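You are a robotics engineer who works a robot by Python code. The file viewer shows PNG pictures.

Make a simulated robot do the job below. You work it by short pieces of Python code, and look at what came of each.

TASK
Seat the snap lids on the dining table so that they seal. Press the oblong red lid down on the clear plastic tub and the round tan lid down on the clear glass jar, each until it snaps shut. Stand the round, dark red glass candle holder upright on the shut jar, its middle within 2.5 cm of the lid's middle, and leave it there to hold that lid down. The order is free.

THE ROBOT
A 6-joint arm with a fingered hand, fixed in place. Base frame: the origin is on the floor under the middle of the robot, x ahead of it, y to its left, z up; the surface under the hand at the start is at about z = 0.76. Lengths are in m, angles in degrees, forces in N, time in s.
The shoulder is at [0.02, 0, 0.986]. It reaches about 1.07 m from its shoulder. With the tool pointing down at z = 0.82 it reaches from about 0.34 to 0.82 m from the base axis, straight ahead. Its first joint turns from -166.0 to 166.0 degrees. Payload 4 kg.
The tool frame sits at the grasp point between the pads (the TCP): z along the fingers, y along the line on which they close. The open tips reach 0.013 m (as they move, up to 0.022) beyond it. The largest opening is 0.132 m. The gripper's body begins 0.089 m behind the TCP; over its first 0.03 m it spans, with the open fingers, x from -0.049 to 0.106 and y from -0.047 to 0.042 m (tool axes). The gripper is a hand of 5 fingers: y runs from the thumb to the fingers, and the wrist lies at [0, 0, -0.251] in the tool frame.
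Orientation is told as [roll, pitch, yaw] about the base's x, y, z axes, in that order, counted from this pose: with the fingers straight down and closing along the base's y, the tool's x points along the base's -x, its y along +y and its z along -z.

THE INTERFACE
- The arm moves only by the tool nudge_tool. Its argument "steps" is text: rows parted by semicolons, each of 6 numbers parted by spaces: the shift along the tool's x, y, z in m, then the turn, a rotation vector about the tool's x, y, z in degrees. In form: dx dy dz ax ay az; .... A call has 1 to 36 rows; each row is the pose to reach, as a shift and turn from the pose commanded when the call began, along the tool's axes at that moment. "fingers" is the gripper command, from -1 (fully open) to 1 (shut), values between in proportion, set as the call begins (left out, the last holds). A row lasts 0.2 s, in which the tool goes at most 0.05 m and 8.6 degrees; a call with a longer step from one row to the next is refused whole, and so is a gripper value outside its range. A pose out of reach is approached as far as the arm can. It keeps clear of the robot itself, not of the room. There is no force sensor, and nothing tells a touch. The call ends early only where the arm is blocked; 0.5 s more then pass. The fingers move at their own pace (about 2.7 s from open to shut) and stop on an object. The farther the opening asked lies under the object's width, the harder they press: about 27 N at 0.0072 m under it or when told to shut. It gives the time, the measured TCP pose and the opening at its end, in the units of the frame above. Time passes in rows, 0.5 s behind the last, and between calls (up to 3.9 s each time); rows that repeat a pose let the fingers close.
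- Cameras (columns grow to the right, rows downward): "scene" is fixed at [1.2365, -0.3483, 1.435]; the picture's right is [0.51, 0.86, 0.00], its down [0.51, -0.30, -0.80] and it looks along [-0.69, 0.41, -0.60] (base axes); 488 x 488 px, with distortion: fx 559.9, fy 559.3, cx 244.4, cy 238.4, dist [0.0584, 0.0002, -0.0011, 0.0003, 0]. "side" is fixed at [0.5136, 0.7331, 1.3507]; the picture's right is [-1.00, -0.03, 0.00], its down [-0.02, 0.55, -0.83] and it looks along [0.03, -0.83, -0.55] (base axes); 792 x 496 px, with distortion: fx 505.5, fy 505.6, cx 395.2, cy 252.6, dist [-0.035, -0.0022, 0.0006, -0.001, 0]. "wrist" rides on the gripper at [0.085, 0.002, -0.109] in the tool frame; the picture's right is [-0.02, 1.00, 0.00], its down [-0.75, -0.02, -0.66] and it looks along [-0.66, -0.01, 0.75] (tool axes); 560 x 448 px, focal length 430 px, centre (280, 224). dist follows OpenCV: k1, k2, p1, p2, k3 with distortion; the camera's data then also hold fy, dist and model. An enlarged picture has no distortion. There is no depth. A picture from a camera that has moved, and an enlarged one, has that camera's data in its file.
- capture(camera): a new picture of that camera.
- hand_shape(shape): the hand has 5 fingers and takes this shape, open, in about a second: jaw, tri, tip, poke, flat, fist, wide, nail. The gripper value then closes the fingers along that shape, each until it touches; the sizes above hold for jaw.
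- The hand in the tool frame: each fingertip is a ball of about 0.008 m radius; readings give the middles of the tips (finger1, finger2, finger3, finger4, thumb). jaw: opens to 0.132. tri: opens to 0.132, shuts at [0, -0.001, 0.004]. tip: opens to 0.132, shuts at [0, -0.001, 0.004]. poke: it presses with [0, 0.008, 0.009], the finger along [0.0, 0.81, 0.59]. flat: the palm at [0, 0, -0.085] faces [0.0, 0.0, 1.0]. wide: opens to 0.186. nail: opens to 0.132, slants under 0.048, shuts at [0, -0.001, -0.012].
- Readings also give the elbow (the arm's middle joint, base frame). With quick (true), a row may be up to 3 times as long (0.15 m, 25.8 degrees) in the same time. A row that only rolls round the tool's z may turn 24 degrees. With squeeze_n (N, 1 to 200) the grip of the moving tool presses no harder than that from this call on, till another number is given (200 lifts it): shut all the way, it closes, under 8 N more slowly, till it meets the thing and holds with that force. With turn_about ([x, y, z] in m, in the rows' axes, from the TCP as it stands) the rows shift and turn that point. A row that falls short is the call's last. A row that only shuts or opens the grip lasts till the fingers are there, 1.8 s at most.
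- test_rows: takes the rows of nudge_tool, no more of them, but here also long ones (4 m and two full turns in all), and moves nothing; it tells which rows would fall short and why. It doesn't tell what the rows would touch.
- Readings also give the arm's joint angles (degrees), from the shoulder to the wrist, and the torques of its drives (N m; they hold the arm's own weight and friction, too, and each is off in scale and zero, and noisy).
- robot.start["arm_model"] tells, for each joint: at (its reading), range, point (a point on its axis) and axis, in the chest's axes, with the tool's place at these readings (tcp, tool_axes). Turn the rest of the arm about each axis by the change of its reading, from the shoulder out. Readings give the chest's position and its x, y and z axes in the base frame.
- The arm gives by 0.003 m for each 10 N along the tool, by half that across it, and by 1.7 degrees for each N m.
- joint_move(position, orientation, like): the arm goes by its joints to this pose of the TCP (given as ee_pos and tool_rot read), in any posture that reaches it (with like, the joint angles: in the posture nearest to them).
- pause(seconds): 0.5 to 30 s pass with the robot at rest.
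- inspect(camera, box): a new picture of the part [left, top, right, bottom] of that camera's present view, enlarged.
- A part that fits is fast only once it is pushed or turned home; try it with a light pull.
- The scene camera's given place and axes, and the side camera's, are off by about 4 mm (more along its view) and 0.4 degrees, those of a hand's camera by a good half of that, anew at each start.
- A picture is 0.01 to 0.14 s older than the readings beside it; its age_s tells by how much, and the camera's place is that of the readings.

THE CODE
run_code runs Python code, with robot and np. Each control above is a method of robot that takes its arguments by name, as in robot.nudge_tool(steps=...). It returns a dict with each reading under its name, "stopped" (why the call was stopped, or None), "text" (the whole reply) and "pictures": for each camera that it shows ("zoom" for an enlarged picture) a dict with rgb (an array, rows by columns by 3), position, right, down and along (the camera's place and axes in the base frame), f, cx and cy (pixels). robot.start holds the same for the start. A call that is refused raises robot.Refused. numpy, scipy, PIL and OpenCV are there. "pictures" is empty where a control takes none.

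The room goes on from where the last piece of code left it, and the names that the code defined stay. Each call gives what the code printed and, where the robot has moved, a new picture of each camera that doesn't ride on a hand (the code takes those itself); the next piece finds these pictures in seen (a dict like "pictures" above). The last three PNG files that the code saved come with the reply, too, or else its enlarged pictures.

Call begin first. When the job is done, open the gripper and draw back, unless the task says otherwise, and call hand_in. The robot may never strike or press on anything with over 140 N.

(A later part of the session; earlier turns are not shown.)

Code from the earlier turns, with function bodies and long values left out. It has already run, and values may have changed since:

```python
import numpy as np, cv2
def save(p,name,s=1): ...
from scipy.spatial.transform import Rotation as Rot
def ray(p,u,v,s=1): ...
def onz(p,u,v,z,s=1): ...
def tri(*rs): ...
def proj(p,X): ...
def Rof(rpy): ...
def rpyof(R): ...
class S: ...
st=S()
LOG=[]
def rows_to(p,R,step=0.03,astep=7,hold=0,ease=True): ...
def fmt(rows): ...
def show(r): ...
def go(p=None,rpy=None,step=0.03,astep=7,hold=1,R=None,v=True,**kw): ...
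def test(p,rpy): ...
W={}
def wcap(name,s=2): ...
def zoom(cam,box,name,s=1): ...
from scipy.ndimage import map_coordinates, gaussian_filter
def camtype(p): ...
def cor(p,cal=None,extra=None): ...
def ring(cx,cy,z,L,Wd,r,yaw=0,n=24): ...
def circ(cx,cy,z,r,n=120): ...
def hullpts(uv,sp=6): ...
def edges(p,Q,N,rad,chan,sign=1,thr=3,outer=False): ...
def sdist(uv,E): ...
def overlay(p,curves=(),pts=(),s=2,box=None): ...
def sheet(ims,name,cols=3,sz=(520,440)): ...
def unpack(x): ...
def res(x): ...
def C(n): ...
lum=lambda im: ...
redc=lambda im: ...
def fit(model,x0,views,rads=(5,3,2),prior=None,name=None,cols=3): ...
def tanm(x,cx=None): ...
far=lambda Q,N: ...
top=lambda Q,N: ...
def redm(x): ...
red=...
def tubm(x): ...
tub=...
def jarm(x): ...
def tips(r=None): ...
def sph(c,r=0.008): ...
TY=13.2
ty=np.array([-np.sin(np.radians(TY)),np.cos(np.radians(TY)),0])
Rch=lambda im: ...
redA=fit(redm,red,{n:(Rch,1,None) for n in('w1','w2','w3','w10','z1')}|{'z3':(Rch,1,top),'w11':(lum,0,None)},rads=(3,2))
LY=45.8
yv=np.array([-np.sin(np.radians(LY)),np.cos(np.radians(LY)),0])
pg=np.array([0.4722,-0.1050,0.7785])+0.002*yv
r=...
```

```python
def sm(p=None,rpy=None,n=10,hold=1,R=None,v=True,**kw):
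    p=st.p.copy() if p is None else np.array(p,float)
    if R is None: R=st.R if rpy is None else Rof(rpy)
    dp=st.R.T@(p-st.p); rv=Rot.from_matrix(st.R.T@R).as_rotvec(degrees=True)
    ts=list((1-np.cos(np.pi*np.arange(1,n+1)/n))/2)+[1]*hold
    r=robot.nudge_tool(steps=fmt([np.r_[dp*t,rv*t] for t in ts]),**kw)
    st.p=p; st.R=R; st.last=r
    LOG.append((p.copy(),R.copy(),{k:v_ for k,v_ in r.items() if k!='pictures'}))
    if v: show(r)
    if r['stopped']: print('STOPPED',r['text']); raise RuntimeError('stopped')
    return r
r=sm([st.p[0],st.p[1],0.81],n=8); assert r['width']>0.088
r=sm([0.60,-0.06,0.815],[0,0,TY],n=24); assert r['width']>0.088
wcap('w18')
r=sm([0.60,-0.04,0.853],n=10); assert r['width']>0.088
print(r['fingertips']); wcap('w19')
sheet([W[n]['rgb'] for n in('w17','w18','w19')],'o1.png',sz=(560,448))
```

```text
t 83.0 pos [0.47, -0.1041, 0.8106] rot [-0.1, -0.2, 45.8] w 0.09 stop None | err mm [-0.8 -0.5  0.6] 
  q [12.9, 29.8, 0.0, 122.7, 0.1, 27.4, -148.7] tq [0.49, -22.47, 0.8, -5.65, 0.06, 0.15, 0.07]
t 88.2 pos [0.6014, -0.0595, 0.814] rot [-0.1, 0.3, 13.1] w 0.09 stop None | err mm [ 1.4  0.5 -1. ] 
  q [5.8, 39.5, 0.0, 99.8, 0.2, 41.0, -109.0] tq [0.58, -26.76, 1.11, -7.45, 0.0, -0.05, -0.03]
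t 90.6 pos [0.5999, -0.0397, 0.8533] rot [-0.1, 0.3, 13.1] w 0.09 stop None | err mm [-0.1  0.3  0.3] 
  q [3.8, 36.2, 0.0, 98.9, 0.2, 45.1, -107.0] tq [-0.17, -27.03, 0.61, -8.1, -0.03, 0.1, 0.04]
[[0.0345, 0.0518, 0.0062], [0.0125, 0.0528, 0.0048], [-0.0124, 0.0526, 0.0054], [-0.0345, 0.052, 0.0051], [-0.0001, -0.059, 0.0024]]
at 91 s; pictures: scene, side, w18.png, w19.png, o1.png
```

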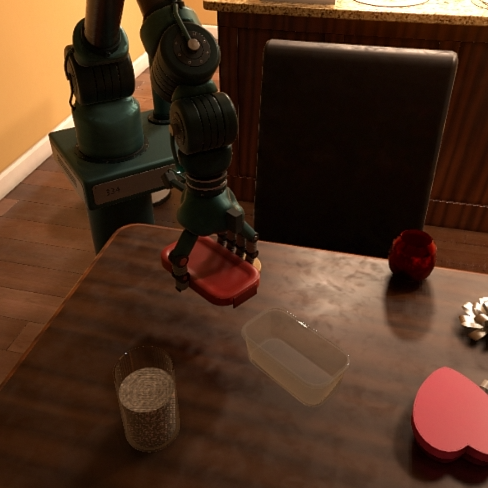

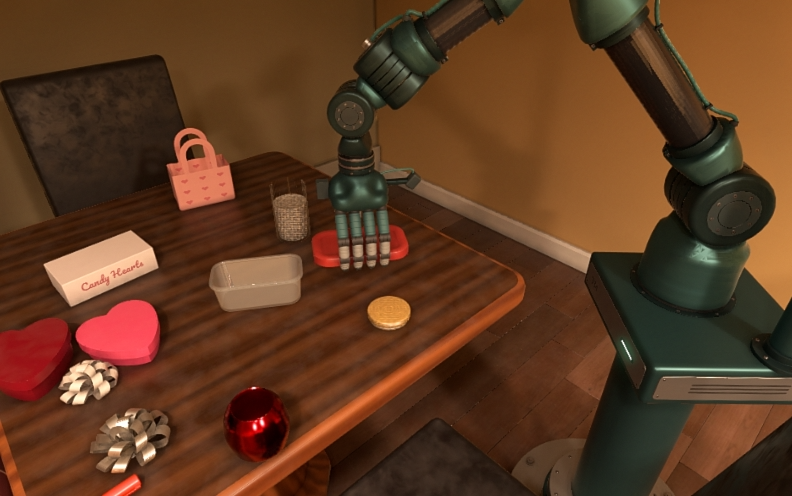

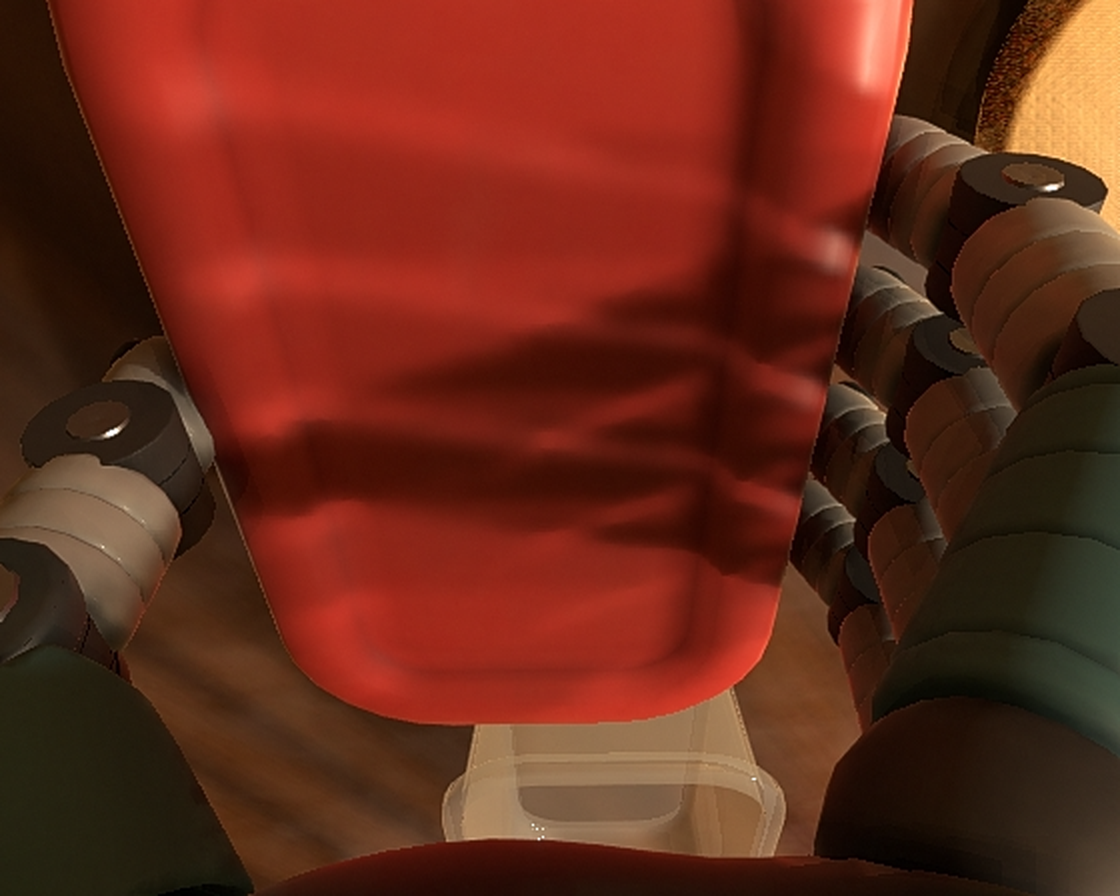

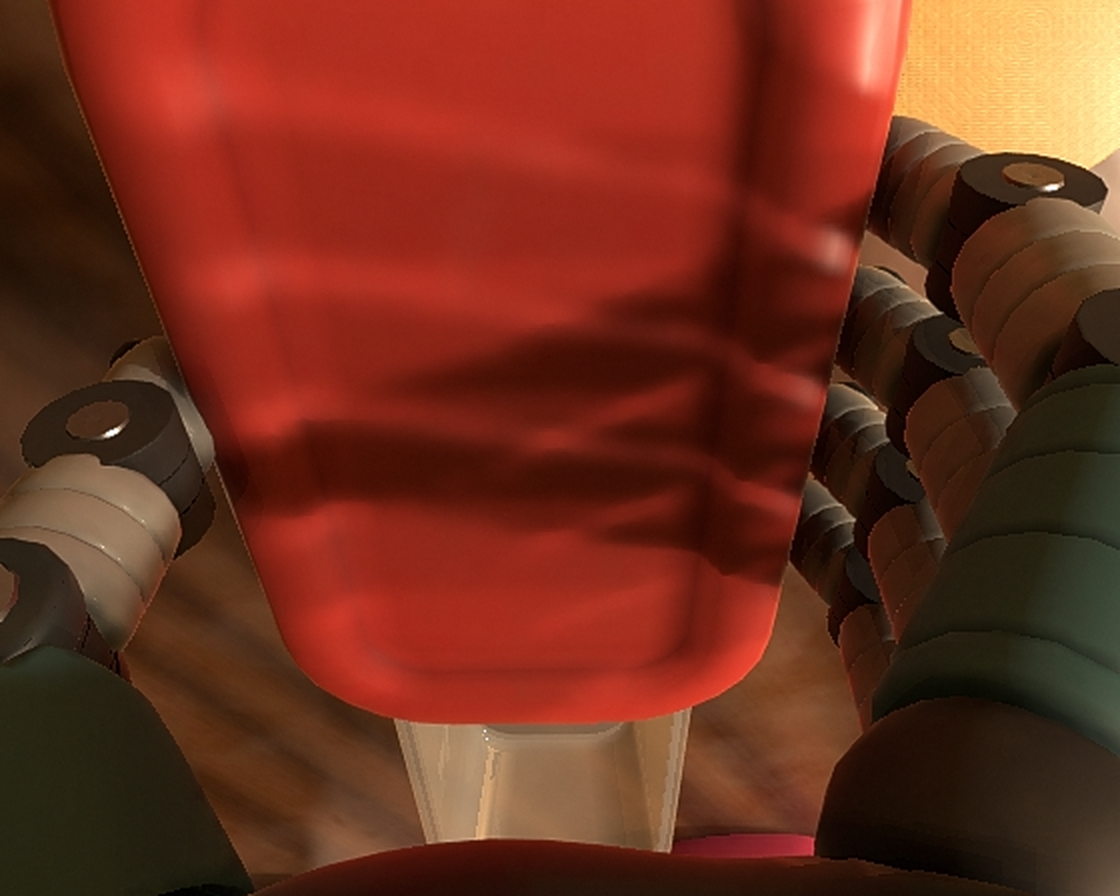

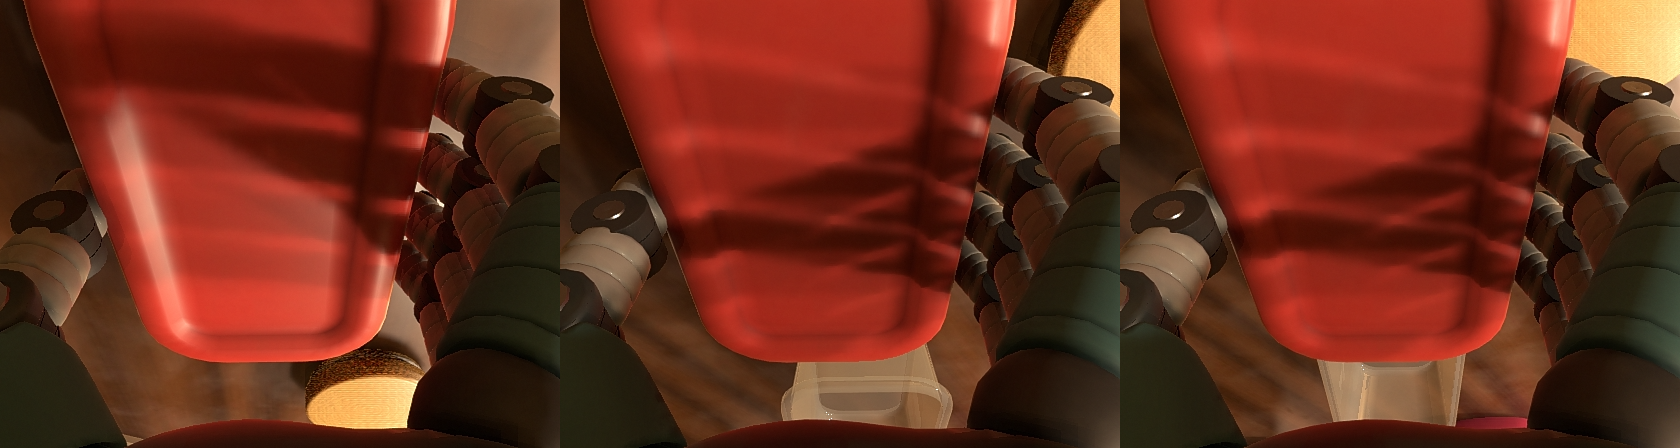

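```python
TC=np.array([0.7841,-0.0004,0.0])
r=sm(TC+[0,0,0.851]+0.0045*ty,n=24,hold=2); assert r['width']>0.088
wcap('w20'); zoom('side',[190,215,322,320],'za4',1.3); zoom('scene',[228,275,368,415],'zc4',1.8)
def lidm(x,L=0.168,Wd=0.0963,r=0.0285,h=0.017):
    P=redm([0,0,0,L,Wd,r,0,h])
    return P@Rot.from_euler('xyz',x[3:6],degrees=True).as_matrix().T+x[:3]
def tabs(x):
    P=np.array([[sx*0.0842,sy*0.0245,z] for sx in(1,-1) for sy in(1,-1) for z in(-0.006,-0.027)])
    return P@Rot.from_euler('xyz',x[3:6],degrees=True).as_matrix().T+x[:3]
x=np.r_[TC[:2],0.851+0.008,0,0,TY]
ims=[overlay(W[n],[proj(C(n),lidm(x)),proj(C(n),tubm(tub))],[proj(C(n),tabs(x))],s=2) for n in('za4','zc4')]
sheet(ims,'o1.png',cols=2,sz=(900,760))
```

```text
t 95.8 pos [0.7821, 0.0049, 0.8499] rot [0.0, 0.3, 13.1] w 0.09 stop None | err mm [-1.   0.9 -1.1] 
  q [-0.4, 59.6, 0.0, 49.4, 0.3, 71.1, -103.0] tq [0.08, -36.96, 1.0, -9.07, 0.05, -0.05, 0.04]
at 96 s; pictures: scene, side, za4.png, zc4.png, o1.png
```

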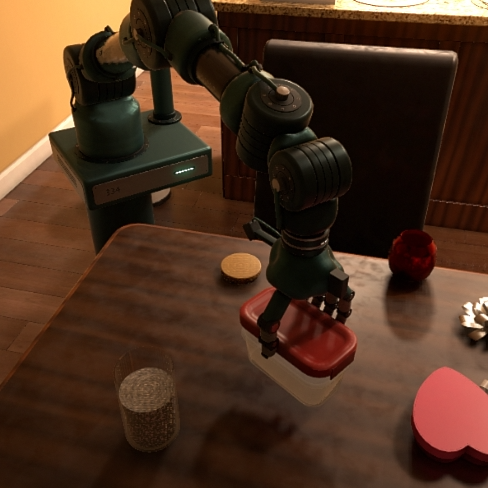

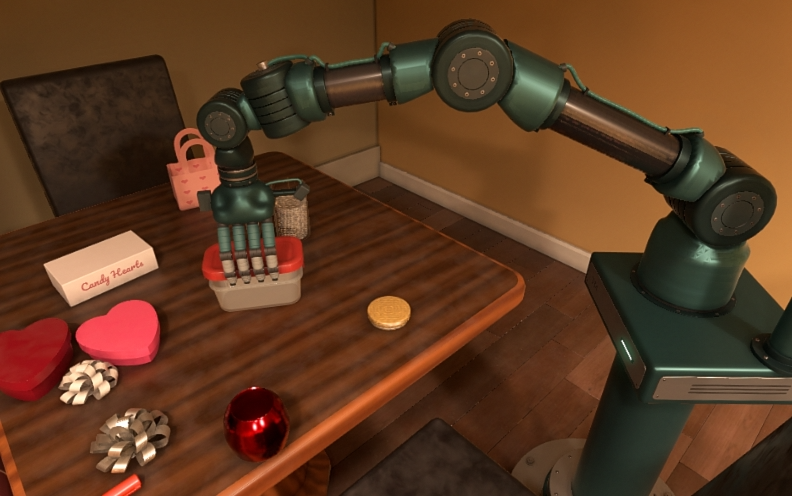

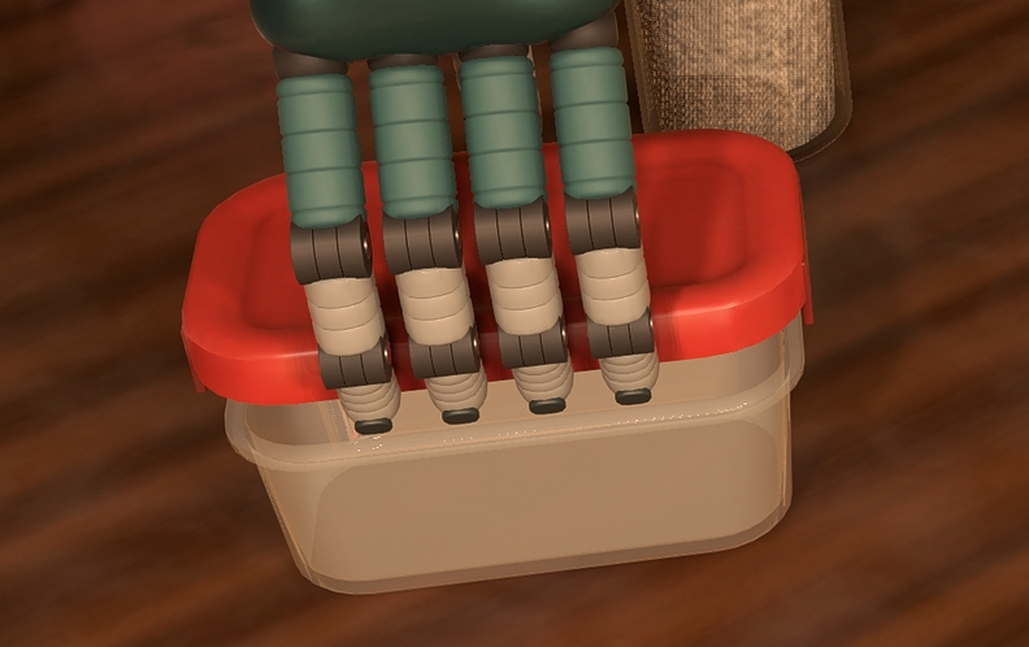

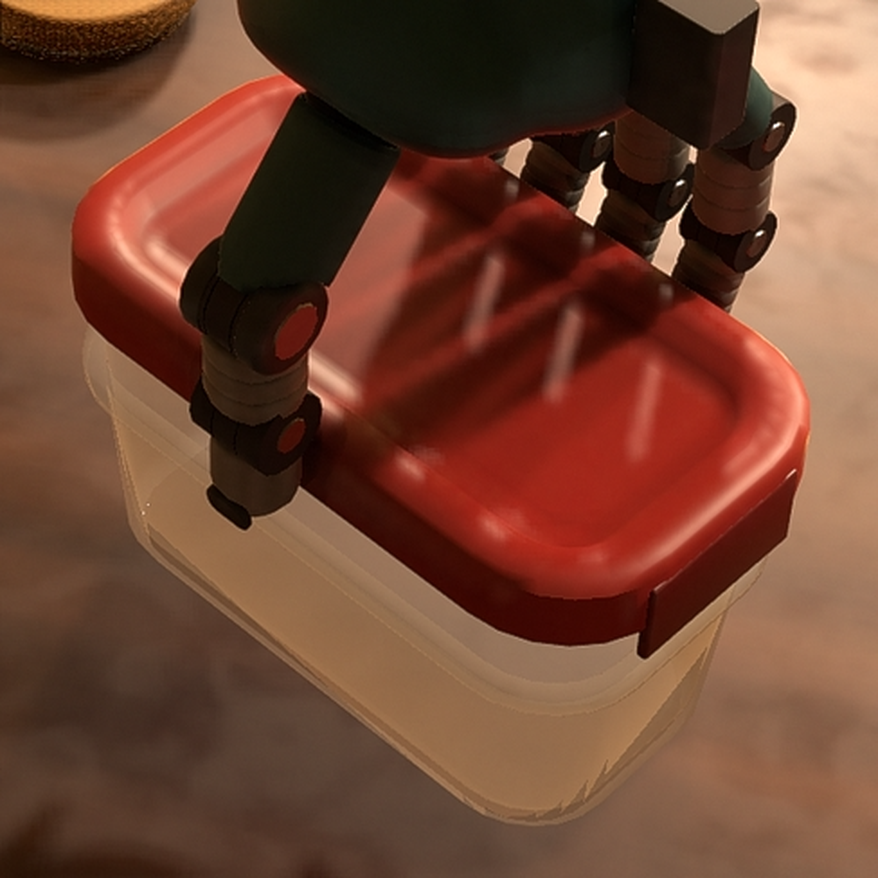

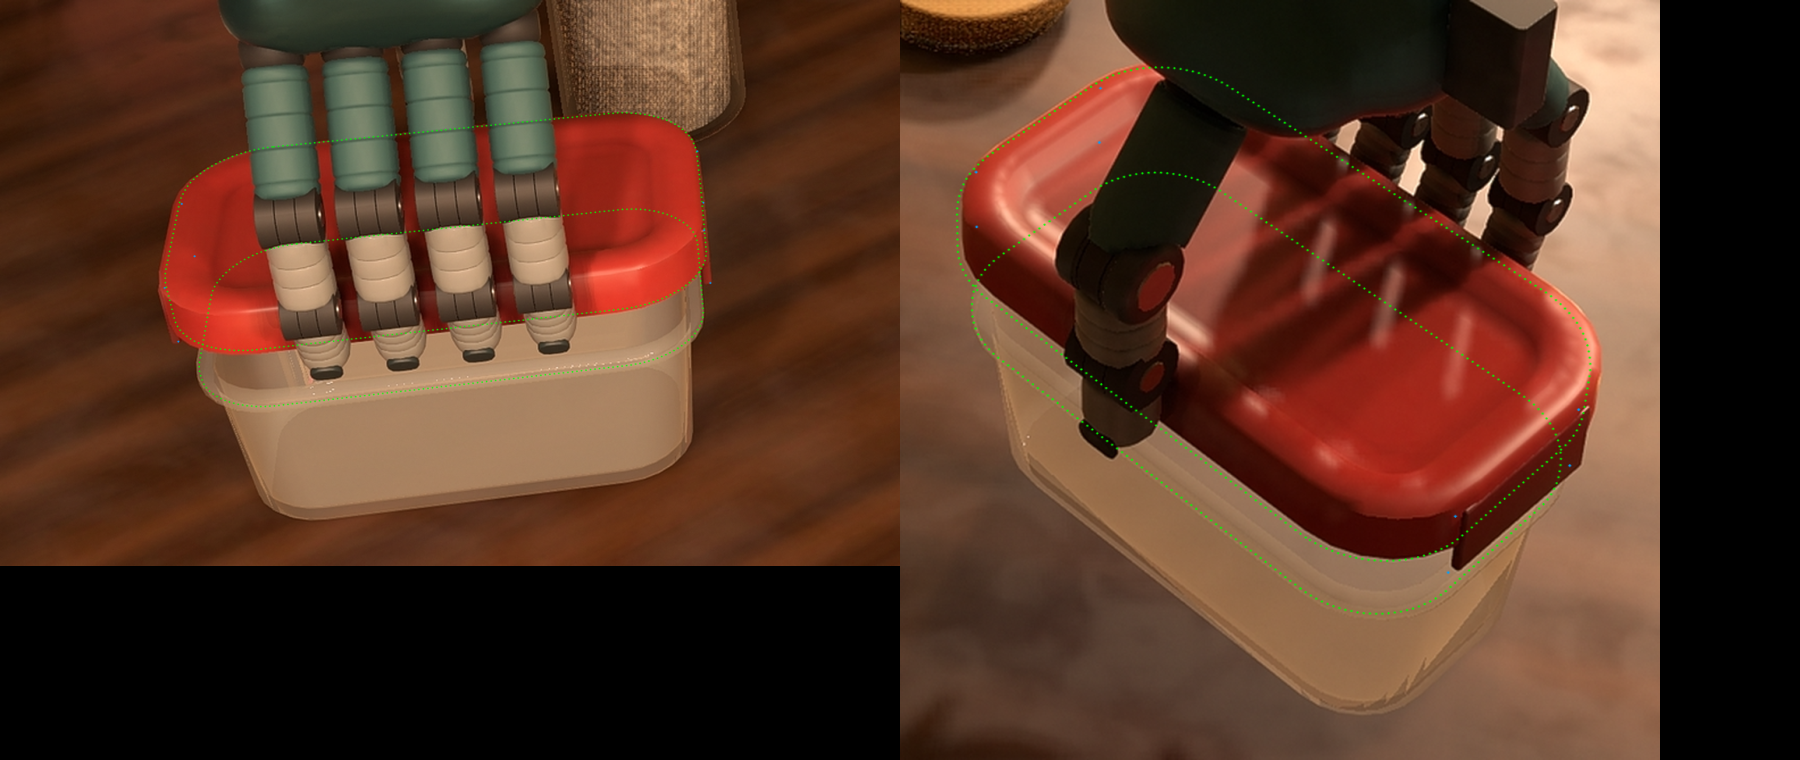

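```python
rg=lambda im:im[...,0]-1.6*im[...,1]
def lidm2(x): return lidm(x[:6],*x[6:10])
def exbox(*bs):
    def f(Q,N):
        m=np.ones(len(Q),bool)
        for b in bs: m&=~((Q[:,0]>b[0])&(Q[:,0]<b[2])&(Q[:,1]>b[1])&(Q[:,1]<b[3]))
        return m
    return f
vs={'za4':(rg,1,exbox(np.array([270,0,665,450])/1.3,np.array([170,320,215,410])/1.3,np.array([795,250,830,330])/1.3)),
    'zc4':(rg,1,exbox(np.array([280,0,700,230])/1.8,np.array([180,350,320,540])/1.8,np.array([630,470,820,680])/1.8))}
x0=np.r_[0.7845,0.001,0.858,0,0,TY,0.168,0.0963,0.0285,0.017]
la=fit(lidm2,x0,vs,rads=(5,3,2),name='o1.png',cols=2,prior=[1,1,1,1,1,10,1,1,1,1])
lb=fit(lidm2,x0,vs|{'w20':(rg,1,None)},rads=(5,3,2),prior=[1,1,1,1,1,10,1,1,1,1])
lc=fit(lidm2,lb,{'w20':(rg,1,None)},rads=(5,3,2),prior=[1,1,1,.01,.01,10,1e-5,1e-5,1e-5,1e-5])
pts=[tri(ray(C('zc4'),794,473,1.8),ray(C('za4'),181,329,1.3)),tri(ray(C('zc4'),786,536,1.8),ray(C('za4'),198,392,1.3))]; print(pts)
tb=fit(tubm,tub,{'z2':(lum,1,None,1),'za1':(lum,1,exbox(np.array([310,0,665,310])/1.3,np.array([260,420,780,500])/1.3),1),'z6':(lum,0,None,1),'zc1':(lum,0,None,1)},rads=(3,2),name='o2.png',cols=2)
```

```text
fit [ 0.7844  0.0018  0.8592 -0.2841  0.2924 13.1565  0.1701  0.0984  0.0301
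  0.0162] {'za4': (94, 0.24), 'zc4': (133, 0.24)}
fit [ 0.7843  0.0019  0.8591  0.1887  0.2171 12.9744  0.1702  0.0976  0.03
  0.0165] {'za4': (92, 0.42), 'zc4': (134, 0.31), 'w20': (188, 0.25)}
fit [ 0.7843  0.0019  0.8591  0.1887  0.2179 12.9337  0.1702  0.0976  0.03
  0.0165] {'w20': (188, 0.27)}
[(array([0.8619, 0.044 , 0.8538]), [0.0002, 0.0002]), (array([0.8616, 0.0447, 0.8327]), [0.0004, 0.0004])]
fit [ 0.7849  0.0002  0.8198  0.1637  0.0918  0.0274 13.2252] {'z2': (143, 0.51), 'za1': (89, 1.13), 'z6': (209, 0.35), 'zc1': (181, 0.32)}
at 96 s; pictures: o1.png, o2.png
```

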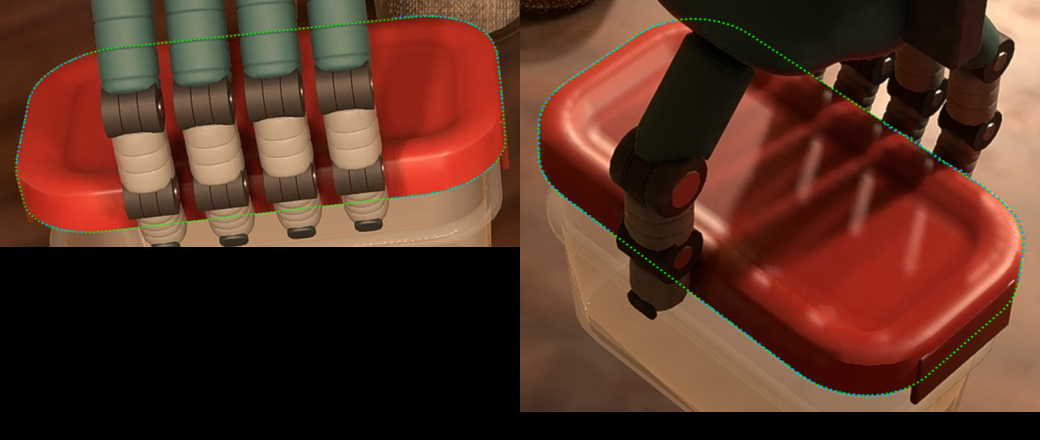

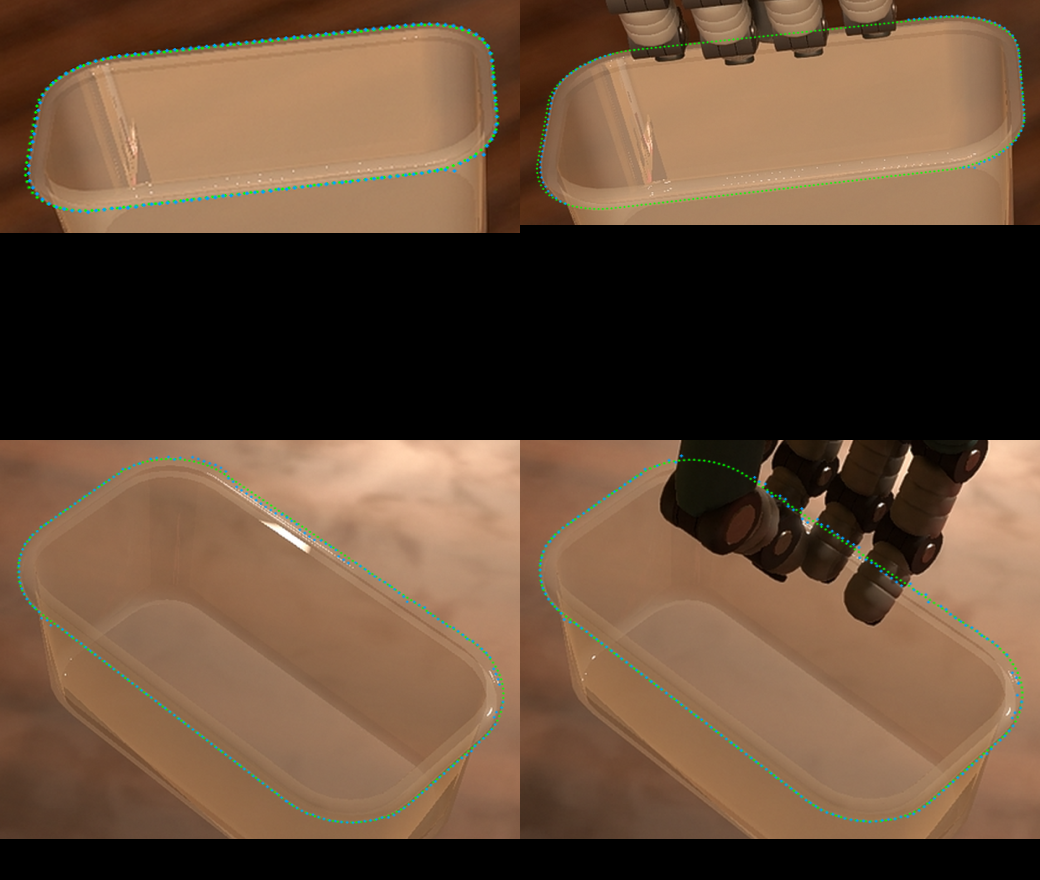

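```python
r=sm(st.p+[0.0,-0.0021,-0.010],[0,0,TY+0.1],n=8,hold=3)
def lidfit(tag,x0,wr=True,name=None):
    if wr: wcap('w'+tag)
    zoom('side',[190,215,322,320],'za'+tag,1.3); zoom('scene',[228,275,368,415],'zc'+tag,1.8)
    if wr:
        v={'za'+tag:(rg,1,exbox(np.array([270,0,665,520])/1.3)),'zc'+tag:(rg,1,exbox(np.array([280,0,700,280])/1.8,np.array([180,380,330,620])/1.8)),'w'+tag:(rg,1,None)}
    else: v={'za'+tag:(rg,1,None),'zc'+tag:(rg,1,None)}
    return fit(lidm2,np.r_[x0[:6],lb[6:]],v,rads=(6,3,2),prior=[1,1,1,3,3,10,1e-5,1e-5,1e-5,1e-5],name=name)
l5=lidfit('21',lb+np.r_[0,-0.002,-0.01,np.zeros(7)])
```

```text
t 98.1 pos [0.7835, 0.0019, 0.8434] rot [-0.1, 0.3, 13.1] w 0.09 stop None | err mm [0.4 0.  2.4] 
  q [-0.2, 60.1, 0.0, 49.9, 0.3, 70.2, -103.1] tq [0.07, -36.23, 0.53, -9.8, 0.02, -0.01, 0.05]
fit [ 0.7848 -0.0001  0.8496 -0.4435  0.2626 12.9794  0.1702  0.0973  0.03
  0.0165] {'za21': (116, 0.24), 'zc21': (152, 0.5), 'w21': (187, 0.27)}
at 98 s; pictures: scene, side, w21.png, za21.png, zc21.png
```

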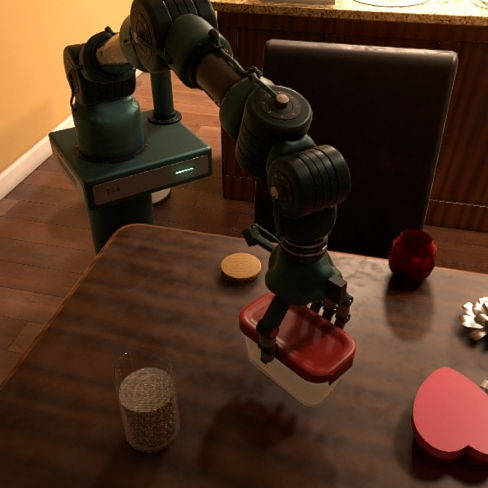

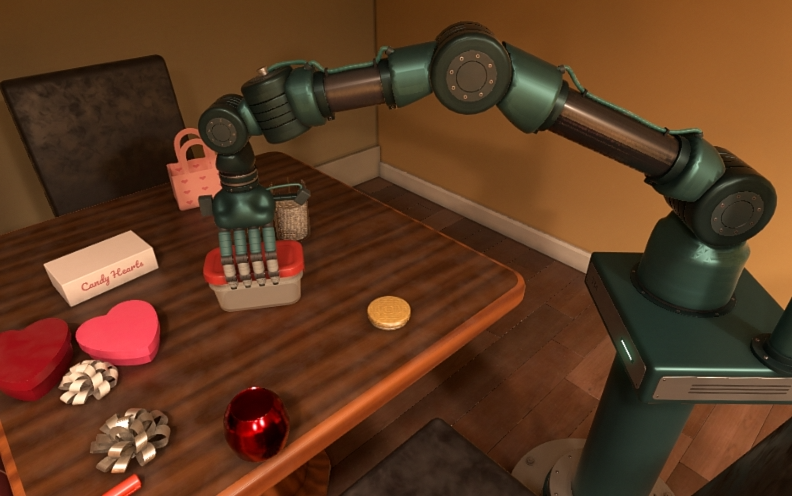

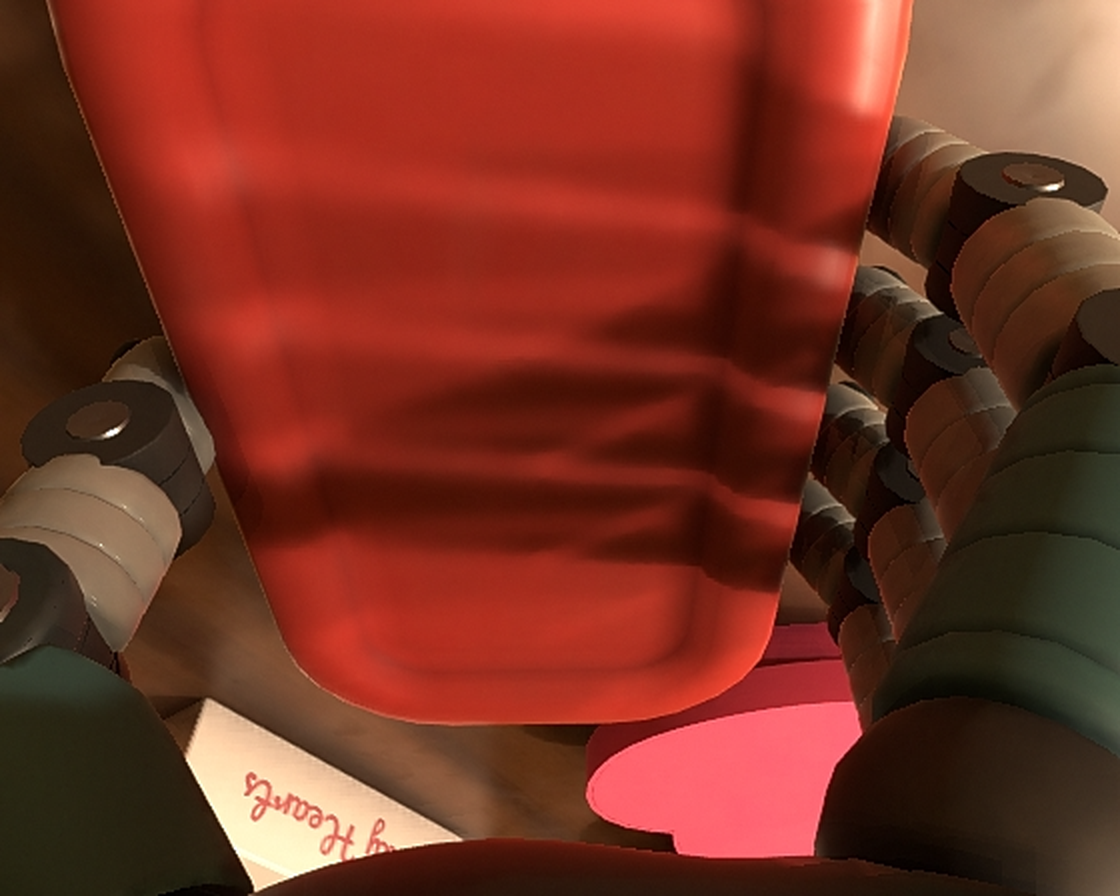

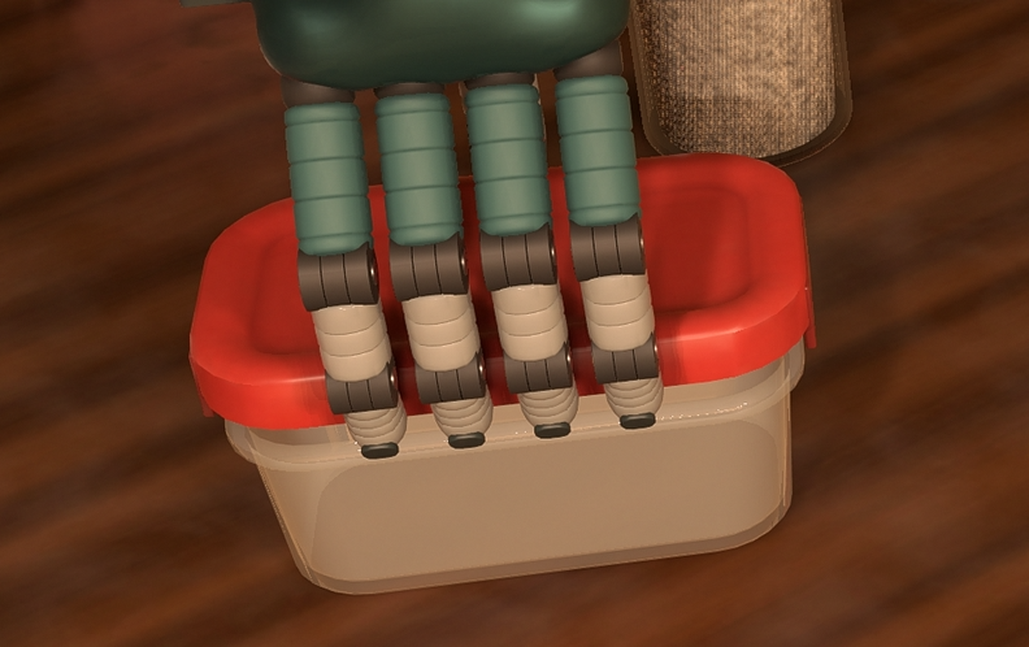

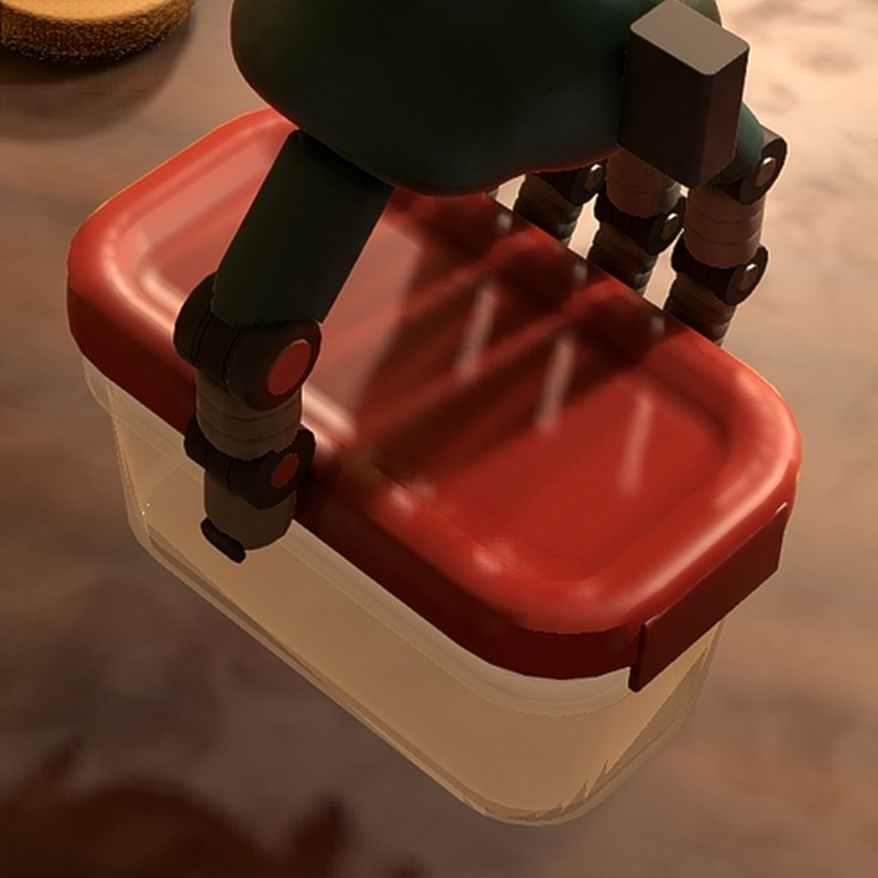

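```python
def lidsig(p):
    g=gaussian_filter(rg(p['rgb'].astype(float)),0.7)
    def e(prof): d=np.abs(np.gradient(prof)); i=int(np.argmax(d)); lo=max(i-2,0); w=d[lo:i+3]; return (np.arange(lo,lo+len(w))*w).sum()/w.sum()
    return np.round([e(g[60,20:90])+20,e(g[20,420:480])+420,e(g[345:400,265])+345],1)
print(lidsig(W['w21'])); s0=lidsig(W['w21'])
for i in range(6):
    r=sm(st.p+[-0.0001*(i<3),0,-0.003],n=3,hold=2); p=wcap('wt'); s=lidsig(p); print('   z',round(st.p[2],4),s)
    if np.abs(s-s0).max()>1.0 or r['joint torques'][1]>-34.5: break
l6=lidfit('22',l5+np.r_[0,0,st.p[2]-0.841,np.zeros(7)])
```

```text
[ 43.1 430.9 360.6]
t 99.2 pos [0.7838, 0.0035, 0.8385] rot [0.0, 0.3, 13.1] w 0.09 stop None | err mm [0.8 1.6 0.5] 
  q [-0.2, 60.3, 0.0, 50.0, 0.3, 69.8, -103.1] tq [0.26, -36.91, 1.29, -9.78, 0.07, -0.04, 0.08]
   z 0.838 [ 43.1 447.6 362.5]
fit [ 0.7849 -0.0004  0.8456 -1.0007  0.4573 12.9895  0.1702  0.0965  0.0301
  0.0165] {'za22': (115, 0.59), 'zc22': (152, 0.59), 'w22': (187, 0.46)}
at 99 s; pictures: scene, side, w22.png, za22.png, zc22.png
```

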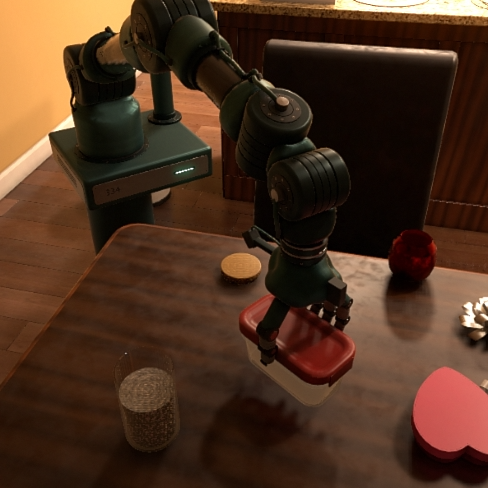

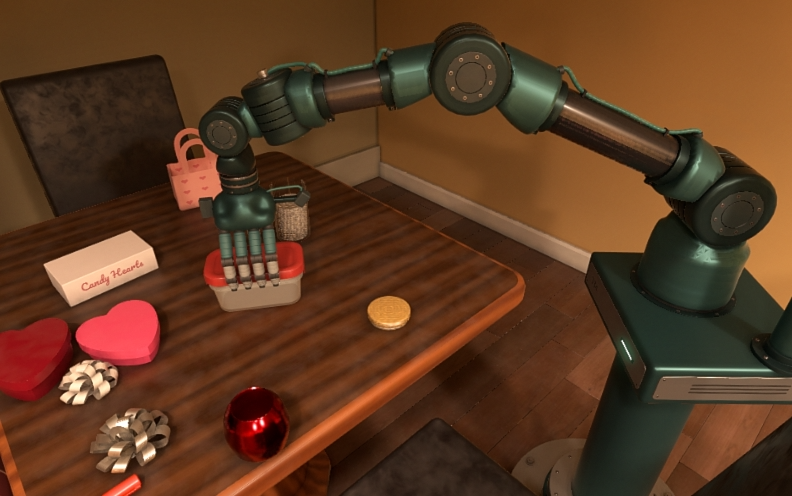

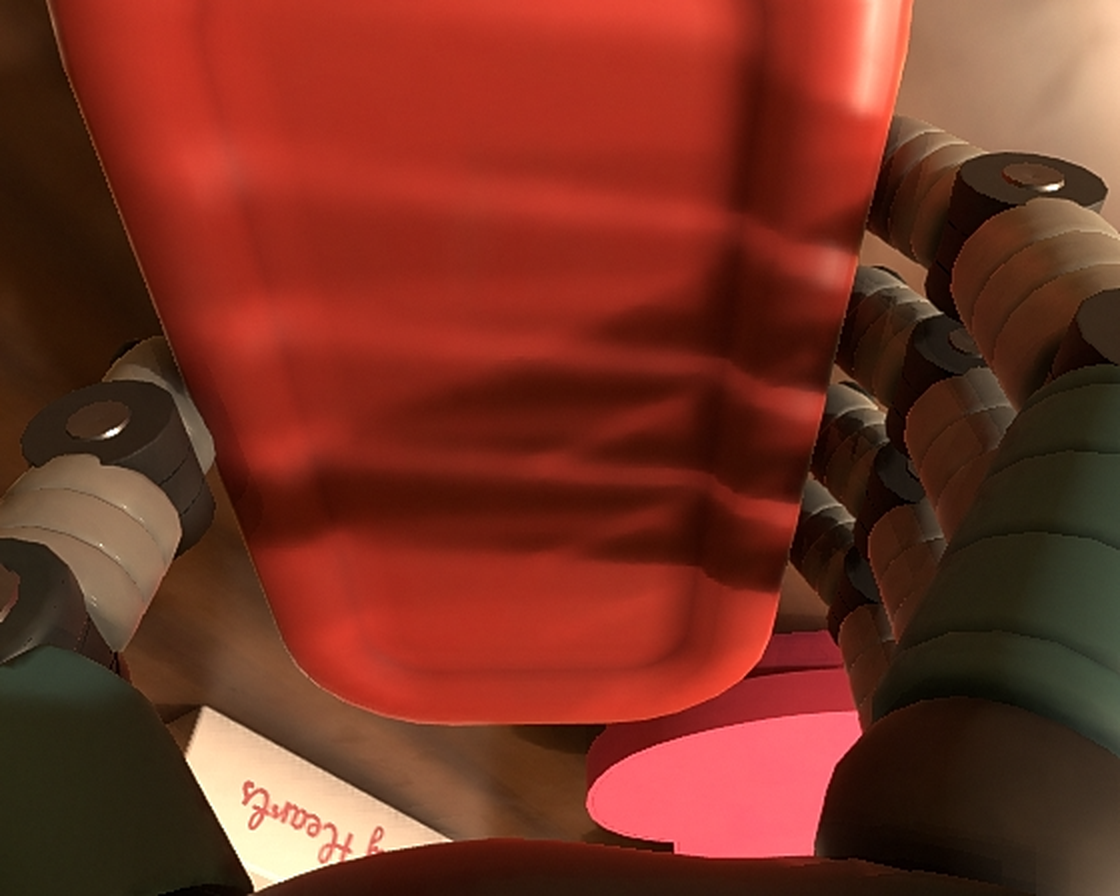

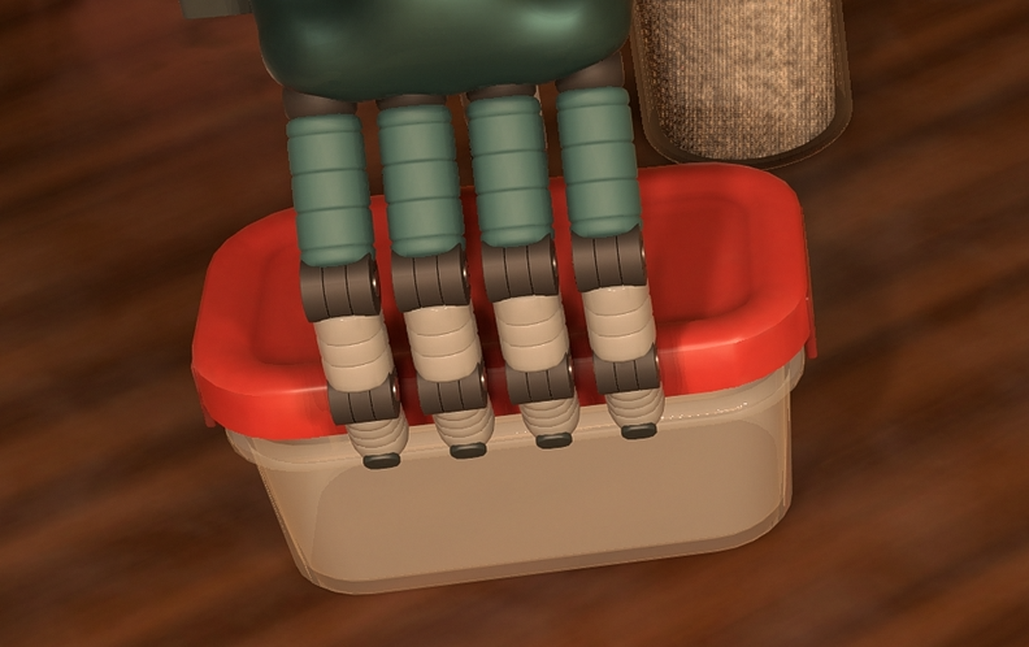

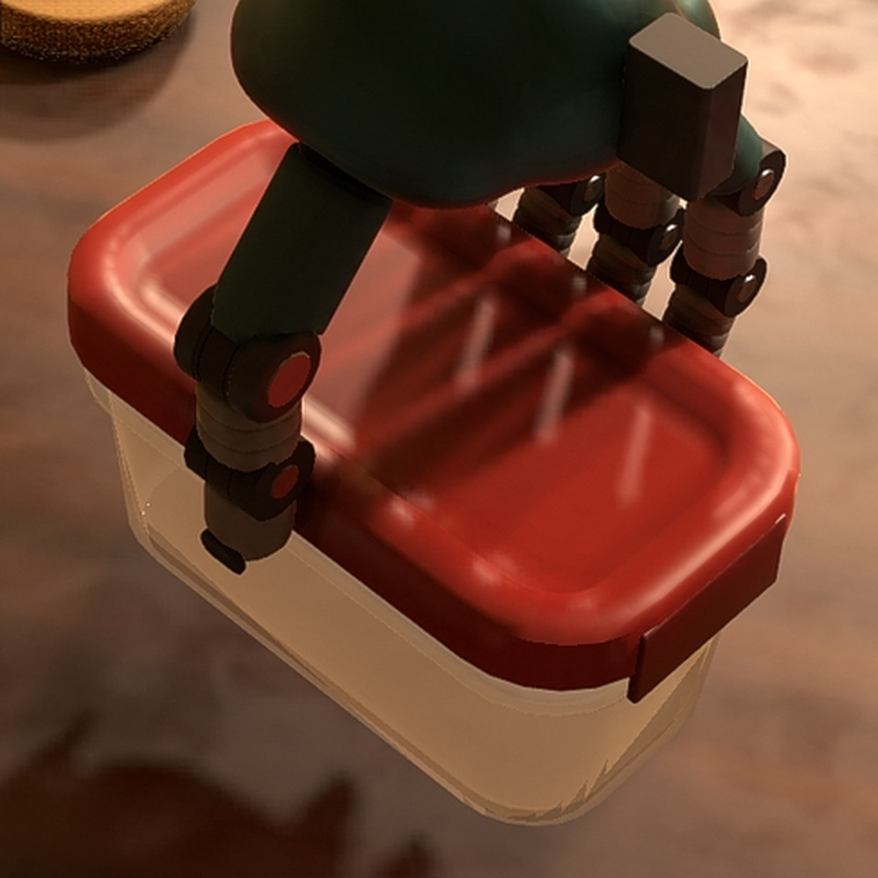

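```python
def lidsig(p):
    g=gaussian_filter(p['rgb'][...,0].astype(float),1.0)
    def e(prof): d=np.abs(np.gradient(prof)); i=int(np.argmax(d)); lo=max(i-2,0); w=d[lo:i+3]; return (np.arange(lo,lo+len(w))*w).sum()/w.sum()
    return np.round([e(g[60,25:60])+25,e(g[290,115:145])+115,e(g[350:380,260:270].mean(1))+350],1)
s0=lidsig(W['w21']); print(s0,lidsig(W['w22']))
for i in range(6):
    r=sm(st.p+[-0.0001*(i<3),0,-0.003],n=3,hold=2); p=wcap('wt'); s=lidsig(p); print('   z',round(st.p[2],4),s)
    if np.abs(s-s0).max()>1.0 or r['joint torques'][1]>-34.5: break
l7=lidfit('23',l5+np.r_[0,0,st.p[2]-0.841,np.zeros(7)])
```

```text
[ 40.9 130.9 361.7] [ 40.9 131.  361.8]
t 100.3 pos [0.7838, 0.0018, 0.8339] rot [0.0, 0.3, 13.1] w 0.09 stop None | err mm [ 0.9 -0.1 -1.1] 
  q [-0.2, 60.5, 0.0, 50.2, 0.3, 69.5, -103.1] tq [-0.08, -36.43, 0.91, -9.62, 0.03, 0.03, 0.02]
   z 0.835 [ 40.8 131.  361.8]
t 101.4 pos [0.7832, 0.0024, 0.8317] rot [0.0, 0.3, 13.1] w 0.09 stop None | err mm [ 0.4  0.5 -0.3] 
  q [-0.2, 60.6, 0.0, 50.3, 0.3, 69.2, -103.1] tq [-0.01, -37.07, 0.46, -9.62, 0.04, 0.07, 0.06]
   z 0.832 [ 40.8 131.  361.8]
t 102.5 pos [0.7839, 0.0019, 0.8302] rot [-0.1, 0.3, 13.1] w 0.09 stop None | err mm [1.2 0.  1.2] 
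  q [-0.2, 60.7, 0.0, 50.6, 0.3, 68.9, -103.1] tq [-0.33, -36.43, 1.14, -9.82, 0.17, 0.09, -0.03]
   z 0.829 [ 40.9 130.9 361.8]
t 103.6 pos [0.7836, 0.0017, 0.8265] rot [0.0, 0.3, 13.1] w 0.09 stop None | err mm [ 0.9 -0.2  0.5] 
  q [-0.2, 60.8, 0.0, 50.9, 0.2, 68.4, -103.1] tq [0.37, -36.39, 0.55, -9.57, 0.04, 0.19, 0.02]
   z 0.826 [ 41. 131. 362.]
t 104.7 pos [0.7819, 0.001, 0.8221] rot [-0.1, 0.3, 13.1] w 0.09 stop None | err mm [-0.8 -0.9 -0.9] 
  q [-0.2, 60.9, 0.0, 51.2, 0.3, 68.1, -103.1] tq [-0.41, -37.01, 1.08, -9.41, 0.07, 0.14, 0.07]
   z 0.823 [ 40.7 131.1 361.8]
t 105.8 pos [0.781, 0.0013, 0.8201] rot [0.0, 0.3, 13.1] w 0.09 stop None | err mm [-1.7 -0.6  0.1] 
  q [-0.2, 61.1, 0.0, 51.3, 0.2, 67.8, -103.1] tq [-0.42, -36.58, 1.06, -9.77, 0.09, -0.02, 0.03]
   z 0.82 [ 40.8 131.2 361.8]
fit [ 0.7841 -0.0012  0.8272 -0.5376  0.2877 13.0046  0.1702  0.0965  0.03
  0.0165] {'za23': (113, 0.39), 'zc23': (161, 0.47), 'w23': (185, 0.36)}
at 106 s; pictures: scene, side, w23.png, za23.png, zc23.png
```

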